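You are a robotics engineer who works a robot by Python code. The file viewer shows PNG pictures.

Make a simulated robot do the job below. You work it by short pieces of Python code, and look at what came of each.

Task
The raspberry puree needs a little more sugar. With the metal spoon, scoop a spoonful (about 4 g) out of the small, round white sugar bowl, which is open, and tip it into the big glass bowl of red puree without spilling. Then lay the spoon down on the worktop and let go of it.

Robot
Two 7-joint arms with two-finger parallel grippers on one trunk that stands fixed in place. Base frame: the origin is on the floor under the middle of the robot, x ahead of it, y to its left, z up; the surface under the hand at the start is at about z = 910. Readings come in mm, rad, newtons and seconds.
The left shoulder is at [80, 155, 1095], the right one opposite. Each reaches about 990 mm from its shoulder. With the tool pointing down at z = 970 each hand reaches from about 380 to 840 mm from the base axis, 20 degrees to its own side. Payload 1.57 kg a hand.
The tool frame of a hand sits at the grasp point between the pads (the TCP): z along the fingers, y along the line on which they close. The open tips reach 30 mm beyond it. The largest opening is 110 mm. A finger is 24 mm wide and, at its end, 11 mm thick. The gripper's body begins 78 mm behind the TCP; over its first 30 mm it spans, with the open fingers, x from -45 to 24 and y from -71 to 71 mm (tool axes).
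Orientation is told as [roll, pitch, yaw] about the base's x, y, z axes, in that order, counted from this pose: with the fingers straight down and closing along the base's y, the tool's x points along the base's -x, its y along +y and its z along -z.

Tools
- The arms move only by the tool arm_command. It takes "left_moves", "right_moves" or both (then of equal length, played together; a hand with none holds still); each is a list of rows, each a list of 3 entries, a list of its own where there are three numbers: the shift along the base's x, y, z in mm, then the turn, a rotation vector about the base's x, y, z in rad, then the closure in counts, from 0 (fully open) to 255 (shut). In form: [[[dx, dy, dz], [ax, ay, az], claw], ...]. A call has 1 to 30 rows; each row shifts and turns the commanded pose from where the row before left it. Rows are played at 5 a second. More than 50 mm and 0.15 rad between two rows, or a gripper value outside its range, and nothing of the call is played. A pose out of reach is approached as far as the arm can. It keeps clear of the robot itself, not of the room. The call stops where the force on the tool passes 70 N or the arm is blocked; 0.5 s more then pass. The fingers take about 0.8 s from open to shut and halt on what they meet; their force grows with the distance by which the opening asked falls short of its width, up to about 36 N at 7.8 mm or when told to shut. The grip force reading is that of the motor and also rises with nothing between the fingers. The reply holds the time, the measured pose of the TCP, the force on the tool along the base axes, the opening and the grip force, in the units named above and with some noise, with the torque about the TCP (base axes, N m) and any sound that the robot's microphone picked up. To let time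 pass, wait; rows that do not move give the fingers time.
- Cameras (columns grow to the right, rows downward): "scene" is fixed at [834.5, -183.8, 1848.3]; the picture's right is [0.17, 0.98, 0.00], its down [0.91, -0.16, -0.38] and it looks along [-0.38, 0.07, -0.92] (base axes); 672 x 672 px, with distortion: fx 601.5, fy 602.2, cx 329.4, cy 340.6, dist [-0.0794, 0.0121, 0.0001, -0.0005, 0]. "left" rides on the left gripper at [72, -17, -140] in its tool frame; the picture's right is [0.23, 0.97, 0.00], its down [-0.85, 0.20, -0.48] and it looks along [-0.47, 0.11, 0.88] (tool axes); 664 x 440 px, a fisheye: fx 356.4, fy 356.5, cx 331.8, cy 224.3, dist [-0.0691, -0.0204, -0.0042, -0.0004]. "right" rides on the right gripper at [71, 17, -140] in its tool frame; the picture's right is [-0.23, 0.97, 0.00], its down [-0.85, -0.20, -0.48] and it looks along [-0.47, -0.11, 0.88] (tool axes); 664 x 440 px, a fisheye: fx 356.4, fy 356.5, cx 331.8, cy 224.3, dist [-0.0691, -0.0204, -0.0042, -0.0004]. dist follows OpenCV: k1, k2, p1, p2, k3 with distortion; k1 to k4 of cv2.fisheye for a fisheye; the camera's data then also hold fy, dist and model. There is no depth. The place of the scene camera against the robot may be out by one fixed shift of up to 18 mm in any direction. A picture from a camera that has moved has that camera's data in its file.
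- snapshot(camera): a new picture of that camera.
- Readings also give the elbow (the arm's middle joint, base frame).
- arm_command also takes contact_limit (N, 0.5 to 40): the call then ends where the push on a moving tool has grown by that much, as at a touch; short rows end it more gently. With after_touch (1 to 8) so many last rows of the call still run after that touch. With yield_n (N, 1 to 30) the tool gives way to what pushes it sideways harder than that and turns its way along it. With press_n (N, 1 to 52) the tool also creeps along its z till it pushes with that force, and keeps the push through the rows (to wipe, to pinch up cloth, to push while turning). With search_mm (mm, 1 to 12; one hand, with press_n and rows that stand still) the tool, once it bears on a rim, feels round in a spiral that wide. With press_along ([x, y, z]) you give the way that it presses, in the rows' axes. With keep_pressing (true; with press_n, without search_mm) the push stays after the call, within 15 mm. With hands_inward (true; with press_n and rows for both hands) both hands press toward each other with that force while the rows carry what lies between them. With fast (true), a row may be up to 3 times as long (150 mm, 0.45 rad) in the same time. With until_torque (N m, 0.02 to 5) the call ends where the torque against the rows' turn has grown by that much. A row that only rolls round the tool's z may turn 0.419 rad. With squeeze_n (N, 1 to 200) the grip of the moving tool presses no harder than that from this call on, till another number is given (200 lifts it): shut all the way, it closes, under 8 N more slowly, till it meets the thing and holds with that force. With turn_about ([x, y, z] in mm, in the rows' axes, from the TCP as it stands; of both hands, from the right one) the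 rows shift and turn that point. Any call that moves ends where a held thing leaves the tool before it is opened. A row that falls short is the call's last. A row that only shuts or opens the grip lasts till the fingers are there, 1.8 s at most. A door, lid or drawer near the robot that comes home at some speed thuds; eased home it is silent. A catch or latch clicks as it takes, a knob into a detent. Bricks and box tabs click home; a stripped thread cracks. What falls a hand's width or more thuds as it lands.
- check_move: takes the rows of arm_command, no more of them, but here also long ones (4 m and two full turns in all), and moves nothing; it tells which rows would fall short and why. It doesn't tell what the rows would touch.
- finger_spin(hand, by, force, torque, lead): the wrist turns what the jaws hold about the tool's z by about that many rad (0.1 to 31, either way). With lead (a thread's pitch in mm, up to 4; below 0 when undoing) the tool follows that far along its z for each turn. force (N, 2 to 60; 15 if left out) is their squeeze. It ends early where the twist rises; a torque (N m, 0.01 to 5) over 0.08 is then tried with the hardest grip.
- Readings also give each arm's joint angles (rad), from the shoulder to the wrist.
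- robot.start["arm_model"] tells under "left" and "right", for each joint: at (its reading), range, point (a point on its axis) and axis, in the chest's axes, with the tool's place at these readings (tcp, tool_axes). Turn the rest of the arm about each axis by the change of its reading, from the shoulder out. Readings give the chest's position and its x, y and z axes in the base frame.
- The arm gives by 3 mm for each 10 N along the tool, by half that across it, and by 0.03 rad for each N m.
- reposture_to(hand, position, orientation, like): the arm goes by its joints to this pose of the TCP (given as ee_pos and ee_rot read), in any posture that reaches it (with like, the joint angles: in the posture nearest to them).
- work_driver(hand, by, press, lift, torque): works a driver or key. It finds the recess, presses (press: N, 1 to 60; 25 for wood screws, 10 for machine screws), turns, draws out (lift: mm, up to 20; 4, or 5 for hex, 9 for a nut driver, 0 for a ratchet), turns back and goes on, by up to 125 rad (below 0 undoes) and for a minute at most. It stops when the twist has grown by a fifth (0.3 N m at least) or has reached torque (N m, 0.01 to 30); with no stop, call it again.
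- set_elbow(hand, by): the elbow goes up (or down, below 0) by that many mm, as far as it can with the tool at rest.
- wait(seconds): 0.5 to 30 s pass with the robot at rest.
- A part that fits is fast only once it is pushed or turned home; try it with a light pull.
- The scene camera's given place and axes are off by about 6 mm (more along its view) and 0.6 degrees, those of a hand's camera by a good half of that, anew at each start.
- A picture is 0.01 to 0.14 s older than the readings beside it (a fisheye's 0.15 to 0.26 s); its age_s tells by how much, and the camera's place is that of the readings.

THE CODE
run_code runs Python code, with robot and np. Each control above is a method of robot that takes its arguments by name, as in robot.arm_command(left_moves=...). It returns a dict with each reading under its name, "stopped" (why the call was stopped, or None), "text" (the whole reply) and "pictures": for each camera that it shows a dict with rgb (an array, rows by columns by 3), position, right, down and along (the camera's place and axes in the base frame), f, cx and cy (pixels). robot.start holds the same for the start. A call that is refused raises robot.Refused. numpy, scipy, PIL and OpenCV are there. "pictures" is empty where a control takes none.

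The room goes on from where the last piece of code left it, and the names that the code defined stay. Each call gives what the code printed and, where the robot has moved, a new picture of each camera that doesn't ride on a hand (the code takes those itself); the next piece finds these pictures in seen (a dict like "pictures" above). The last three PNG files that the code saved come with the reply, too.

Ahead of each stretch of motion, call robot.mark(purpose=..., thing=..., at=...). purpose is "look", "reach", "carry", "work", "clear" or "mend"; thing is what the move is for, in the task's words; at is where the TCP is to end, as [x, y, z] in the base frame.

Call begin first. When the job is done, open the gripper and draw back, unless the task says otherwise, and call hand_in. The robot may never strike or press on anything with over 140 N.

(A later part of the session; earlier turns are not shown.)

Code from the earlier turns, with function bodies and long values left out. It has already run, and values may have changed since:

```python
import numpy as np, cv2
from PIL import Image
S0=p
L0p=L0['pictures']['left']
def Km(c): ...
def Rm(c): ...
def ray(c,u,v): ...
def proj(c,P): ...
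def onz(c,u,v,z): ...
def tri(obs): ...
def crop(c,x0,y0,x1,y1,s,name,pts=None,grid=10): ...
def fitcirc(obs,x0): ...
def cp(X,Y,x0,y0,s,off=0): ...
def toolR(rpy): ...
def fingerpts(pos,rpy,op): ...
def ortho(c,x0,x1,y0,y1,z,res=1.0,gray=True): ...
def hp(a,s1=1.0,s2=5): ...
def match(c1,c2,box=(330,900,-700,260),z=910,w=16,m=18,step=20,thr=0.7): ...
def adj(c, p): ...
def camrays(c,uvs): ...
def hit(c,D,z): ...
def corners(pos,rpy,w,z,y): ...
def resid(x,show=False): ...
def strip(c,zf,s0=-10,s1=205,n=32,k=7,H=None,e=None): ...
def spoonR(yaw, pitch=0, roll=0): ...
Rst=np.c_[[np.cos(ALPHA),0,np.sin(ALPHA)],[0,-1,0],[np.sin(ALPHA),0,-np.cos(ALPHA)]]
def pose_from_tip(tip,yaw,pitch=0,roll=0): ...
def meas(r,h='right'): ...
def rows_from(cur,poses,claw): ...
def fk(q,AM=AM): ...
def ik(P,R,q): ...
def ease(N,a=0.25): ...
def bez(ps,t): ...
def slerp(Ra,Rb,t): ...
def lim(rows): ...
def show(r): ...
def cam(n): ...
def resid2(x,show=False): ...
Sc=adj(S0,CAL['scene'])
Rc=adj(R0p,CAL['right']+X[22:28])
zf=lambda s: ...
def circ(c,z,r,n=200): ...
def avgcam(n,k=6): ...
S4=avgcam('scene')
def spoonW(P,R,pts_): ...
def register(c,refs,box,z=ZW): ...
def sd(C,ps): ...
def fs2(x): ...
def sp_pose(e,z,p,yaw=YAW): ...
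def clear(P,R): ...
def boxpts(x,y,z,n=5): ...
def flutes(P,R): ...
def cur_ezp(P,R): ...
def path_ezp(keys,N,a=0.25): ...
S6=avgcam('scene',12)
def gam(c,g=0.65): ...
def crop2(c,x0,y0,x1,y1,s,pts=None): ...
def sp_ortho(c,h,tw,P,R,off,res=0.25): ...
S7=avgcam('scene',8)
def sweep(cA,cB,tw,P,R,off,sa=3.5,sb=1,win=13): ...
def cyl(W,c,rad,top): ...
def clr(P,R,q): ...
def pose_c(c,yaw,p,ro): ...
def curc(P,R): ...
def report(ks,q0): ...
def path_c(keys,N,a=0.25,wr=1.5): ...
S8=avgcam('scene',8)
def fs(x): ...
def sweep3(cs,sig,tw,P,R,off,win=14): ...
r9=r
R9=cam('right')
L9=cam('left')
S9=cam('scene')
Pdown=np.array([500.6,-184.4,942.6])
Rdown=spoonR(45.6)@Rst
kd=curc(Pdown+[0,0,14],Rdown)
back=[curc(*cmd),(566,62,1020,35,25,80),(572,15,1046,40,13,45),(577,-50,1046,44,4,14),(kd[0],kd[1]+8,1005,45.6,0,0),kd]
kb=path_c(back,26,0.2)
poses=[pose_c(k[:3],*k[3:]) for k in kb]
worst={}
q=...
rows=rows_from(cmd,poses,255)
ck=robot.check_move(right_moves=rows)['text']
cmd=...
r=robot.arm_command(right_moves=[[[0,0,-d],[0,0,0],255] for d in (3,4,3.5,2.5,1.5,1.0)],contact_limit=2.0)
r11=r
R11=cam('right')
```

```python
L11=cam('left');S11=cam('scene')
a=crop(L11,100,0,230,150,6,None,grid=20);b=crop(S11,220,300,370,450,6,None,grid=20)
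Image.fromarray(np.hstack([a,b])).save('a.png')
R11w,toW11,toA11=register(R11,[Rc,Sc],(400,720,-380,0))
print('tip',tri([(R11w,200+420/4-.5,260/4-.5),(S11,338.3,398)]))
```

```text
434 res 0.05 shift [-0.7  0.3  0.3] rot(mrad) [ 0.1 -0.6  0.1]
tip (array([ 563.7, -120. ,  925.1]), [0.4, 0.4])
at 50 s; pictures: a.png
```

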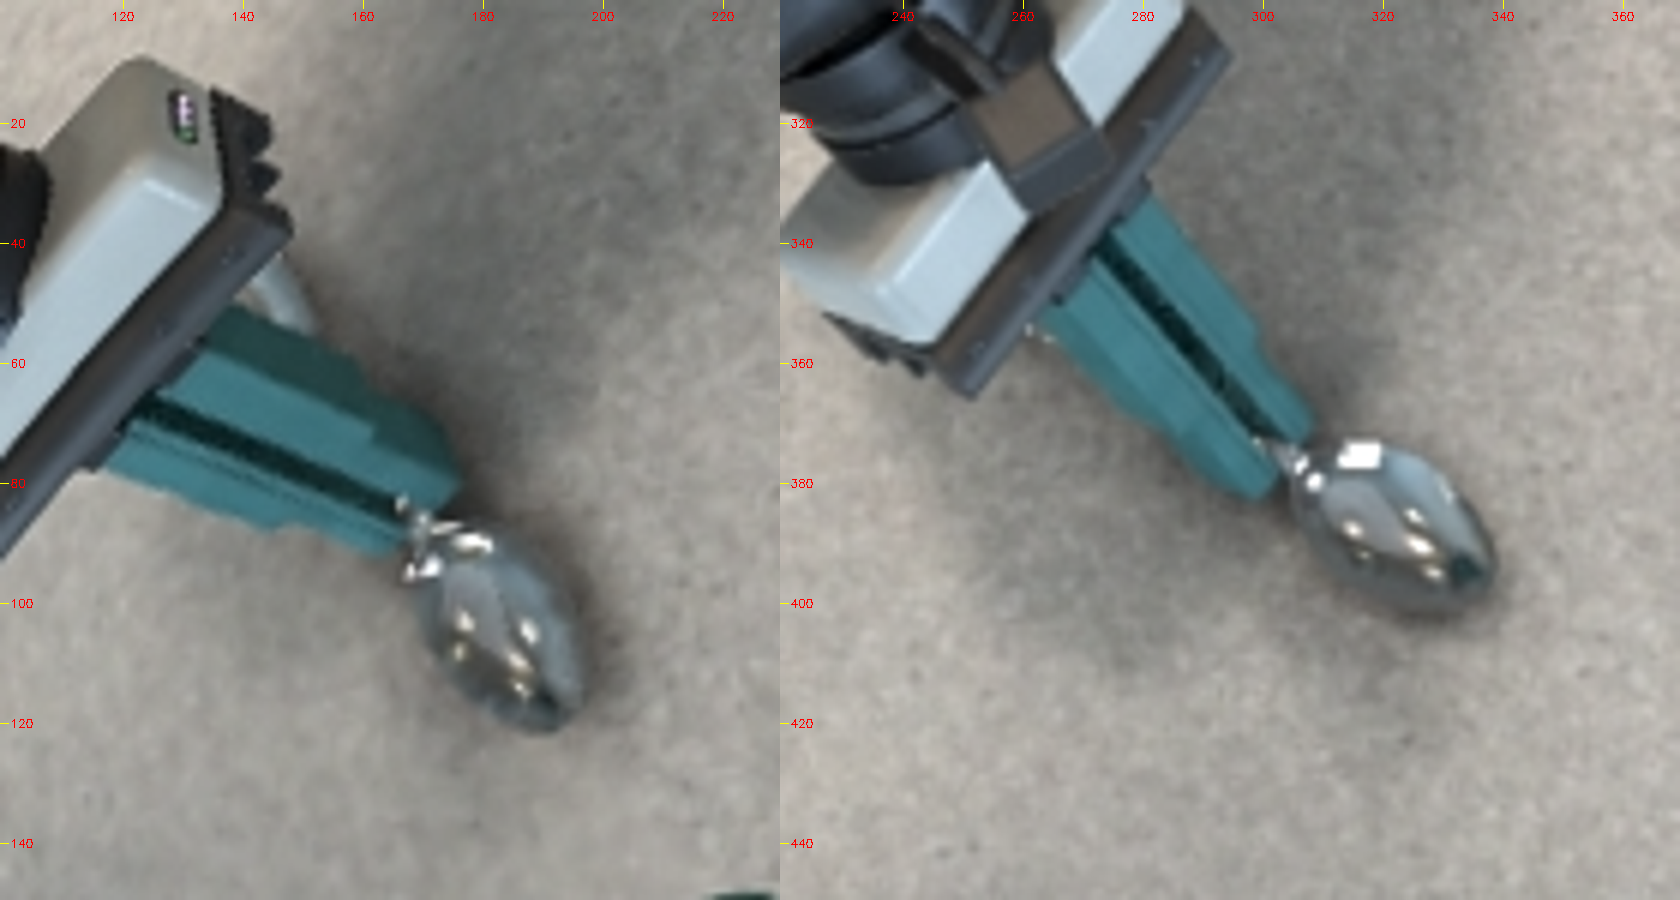

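```python
Pn,Rn=meas(r11)
end=Pn+np.array([-30,-45,170])
robot.mark(purpose='clear',thing='metal spoon',at=[float(v) for v in end])
ts=ease(11,0.3)
ps=[(bez([Pn,Pn+[0,0,70],end],t),Rn) for t in ts]
cl=np.r_[np.linspace(175,0,9),0,0]
rows=[[[0,0,0],[0,0,0],185],[[0,0,0],[0,0,0],185]]+rows_from((Pn,Rn),ps,cl)
print(lim(rows))
r=robot.arm_command(right_moves=rows);show(r);print(r['stopped'])
R12=cam('right');L12=avgcam('left',4);S12=avgcam('scene',4)
Image.fromarray(R12['rgb']).resize((1328,880),Image.LANCZOS).save('a.png')
def dif(a,b): return np.clip(128+(hp(a['rgb'].mean(2),.6,3)-hp(b['rgb'].mean(2),.6,3))*8,0,255).astype(np.uint8)
Image.fromarray(dif(S12,S0)[240:672]).resize((1344,864),Image.LANCZOS).save('b.png')
Image.fromarray(dif(L12,L0p)[:300]).resize((1328,600),Image.LANCZOS).save('c.png')
```

```text
(np.float64(25.102363399706025), np.float64(0.0))
time_s: 53.3
right_ee_pos: [468.8, -228.3, 1114.0]
right_ee_rot: [0.003, 0.569, -2.343]
right_wrist_force: [-0.1, 0.3, -0.5]
right_wrist_torque: [0.01, 0.02, -0.02]
right_opening: 110.0
right_finger_force: 0.1
right_joint angles: [0.632, -0.091, 0.206, 2.201, 0.564, 0.84, 1.543]
right_elbow: [86.2, -213.8, 1483.7]
right joints allow a turn about the tool's z of: [1.396, -4.538]
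None
at 53 s; pictures: scene, a.png, b.png, c.png
```

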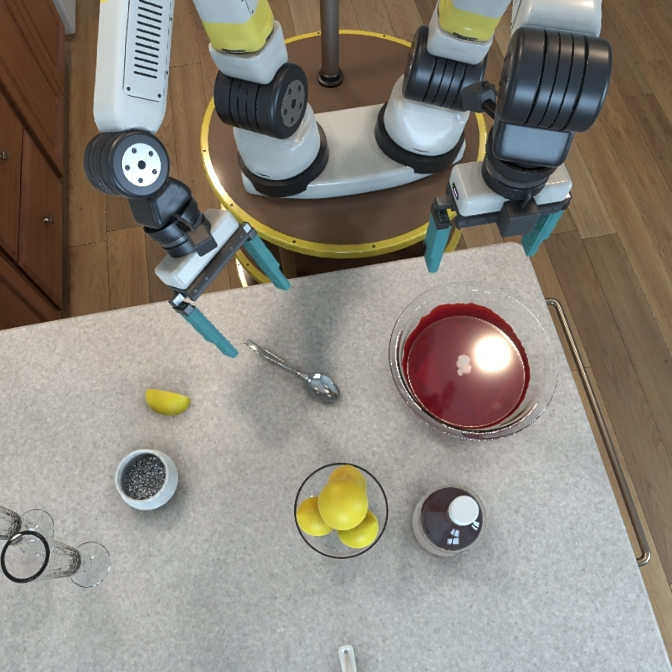

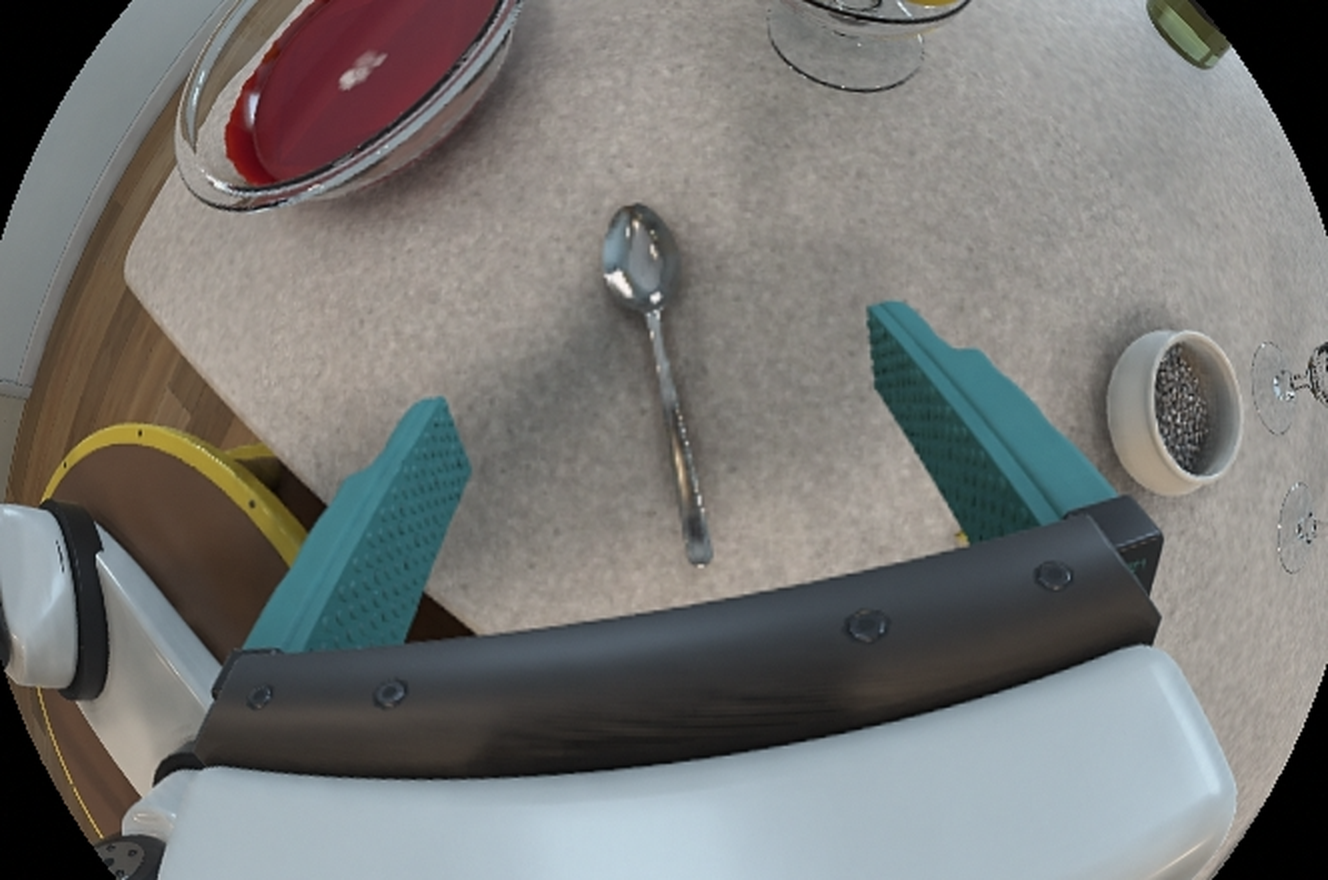

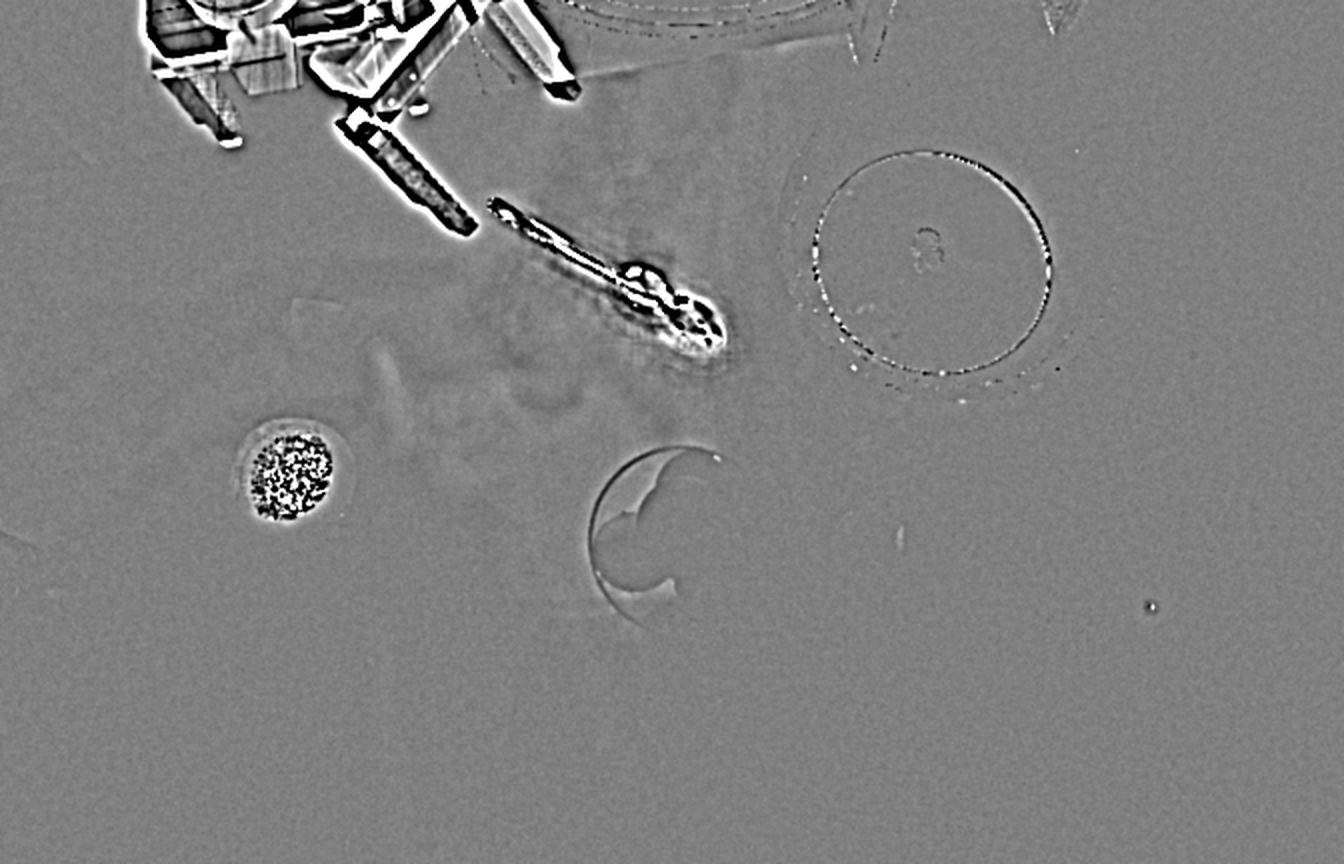

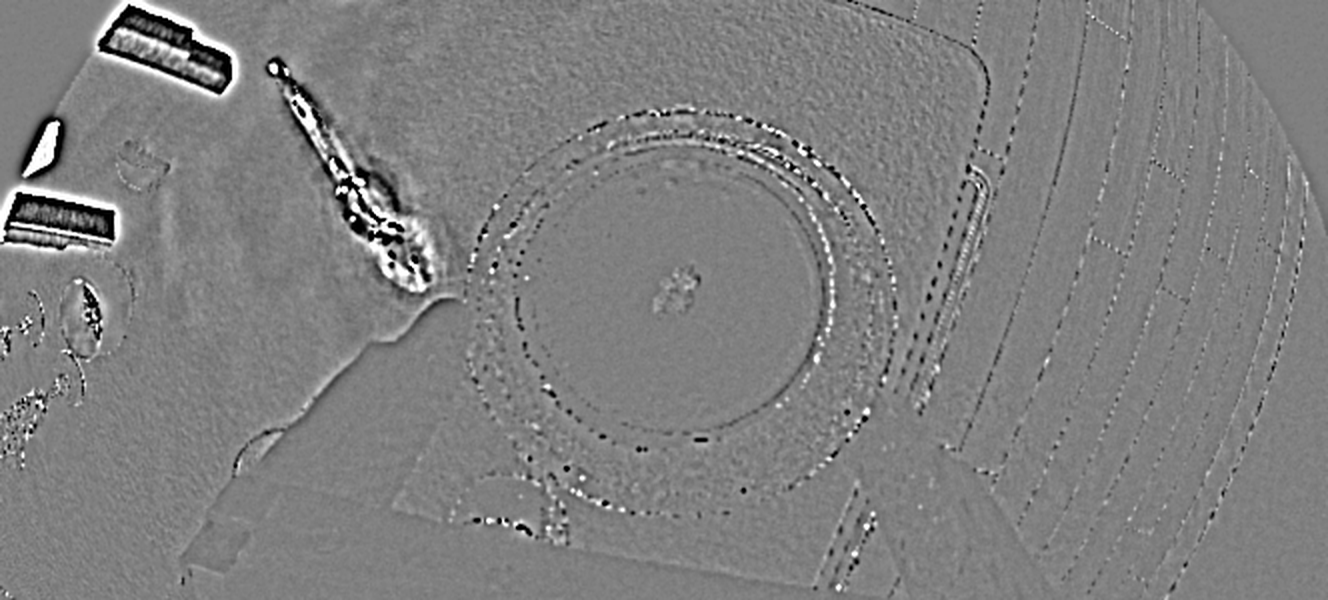

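```python
Image.fromarray(np.hstack([crop2(c,563,531,589,557,8) for c in (S0,S4,S6,S7,S8,S9,S12)])).save('a.png')
print(onz(Sc,575.5,543.5,913))
d=hp(S12['rgb'].mean(2),.6,3)-hp(S0['rgb'].mean(2),.6,3)
for n,c in (('S4',S4),('S6',S6),('S7',S7),('S8',S8),('S9',S9),('S12',S12)):
    d=hp(c['rgb'].mean(2),.6,3)-hp(S0['rgb'].mean(2),.6,3);print(n,np.abs(d[538:549,570:581]).max().round(1))
```

```text
[849.2 183.4 913. ]
S4 1.2
S6 1.3
S7 1.0
S8 1.3
S9 25.0
S12 25.2
at 53 s; pictures: a.png
```

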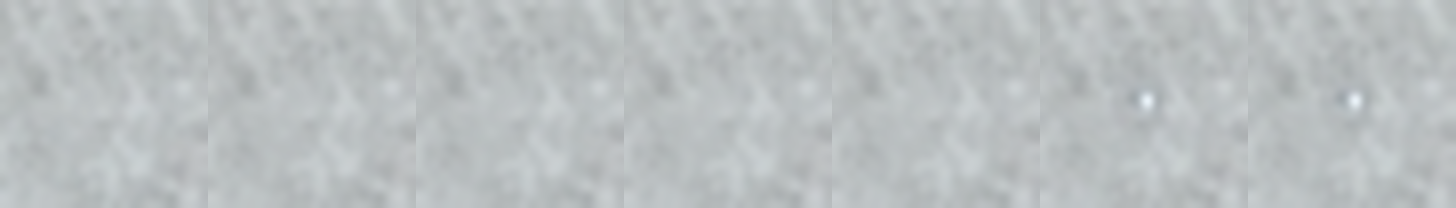

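Request:
hand_in()

```text
Handed in.
```

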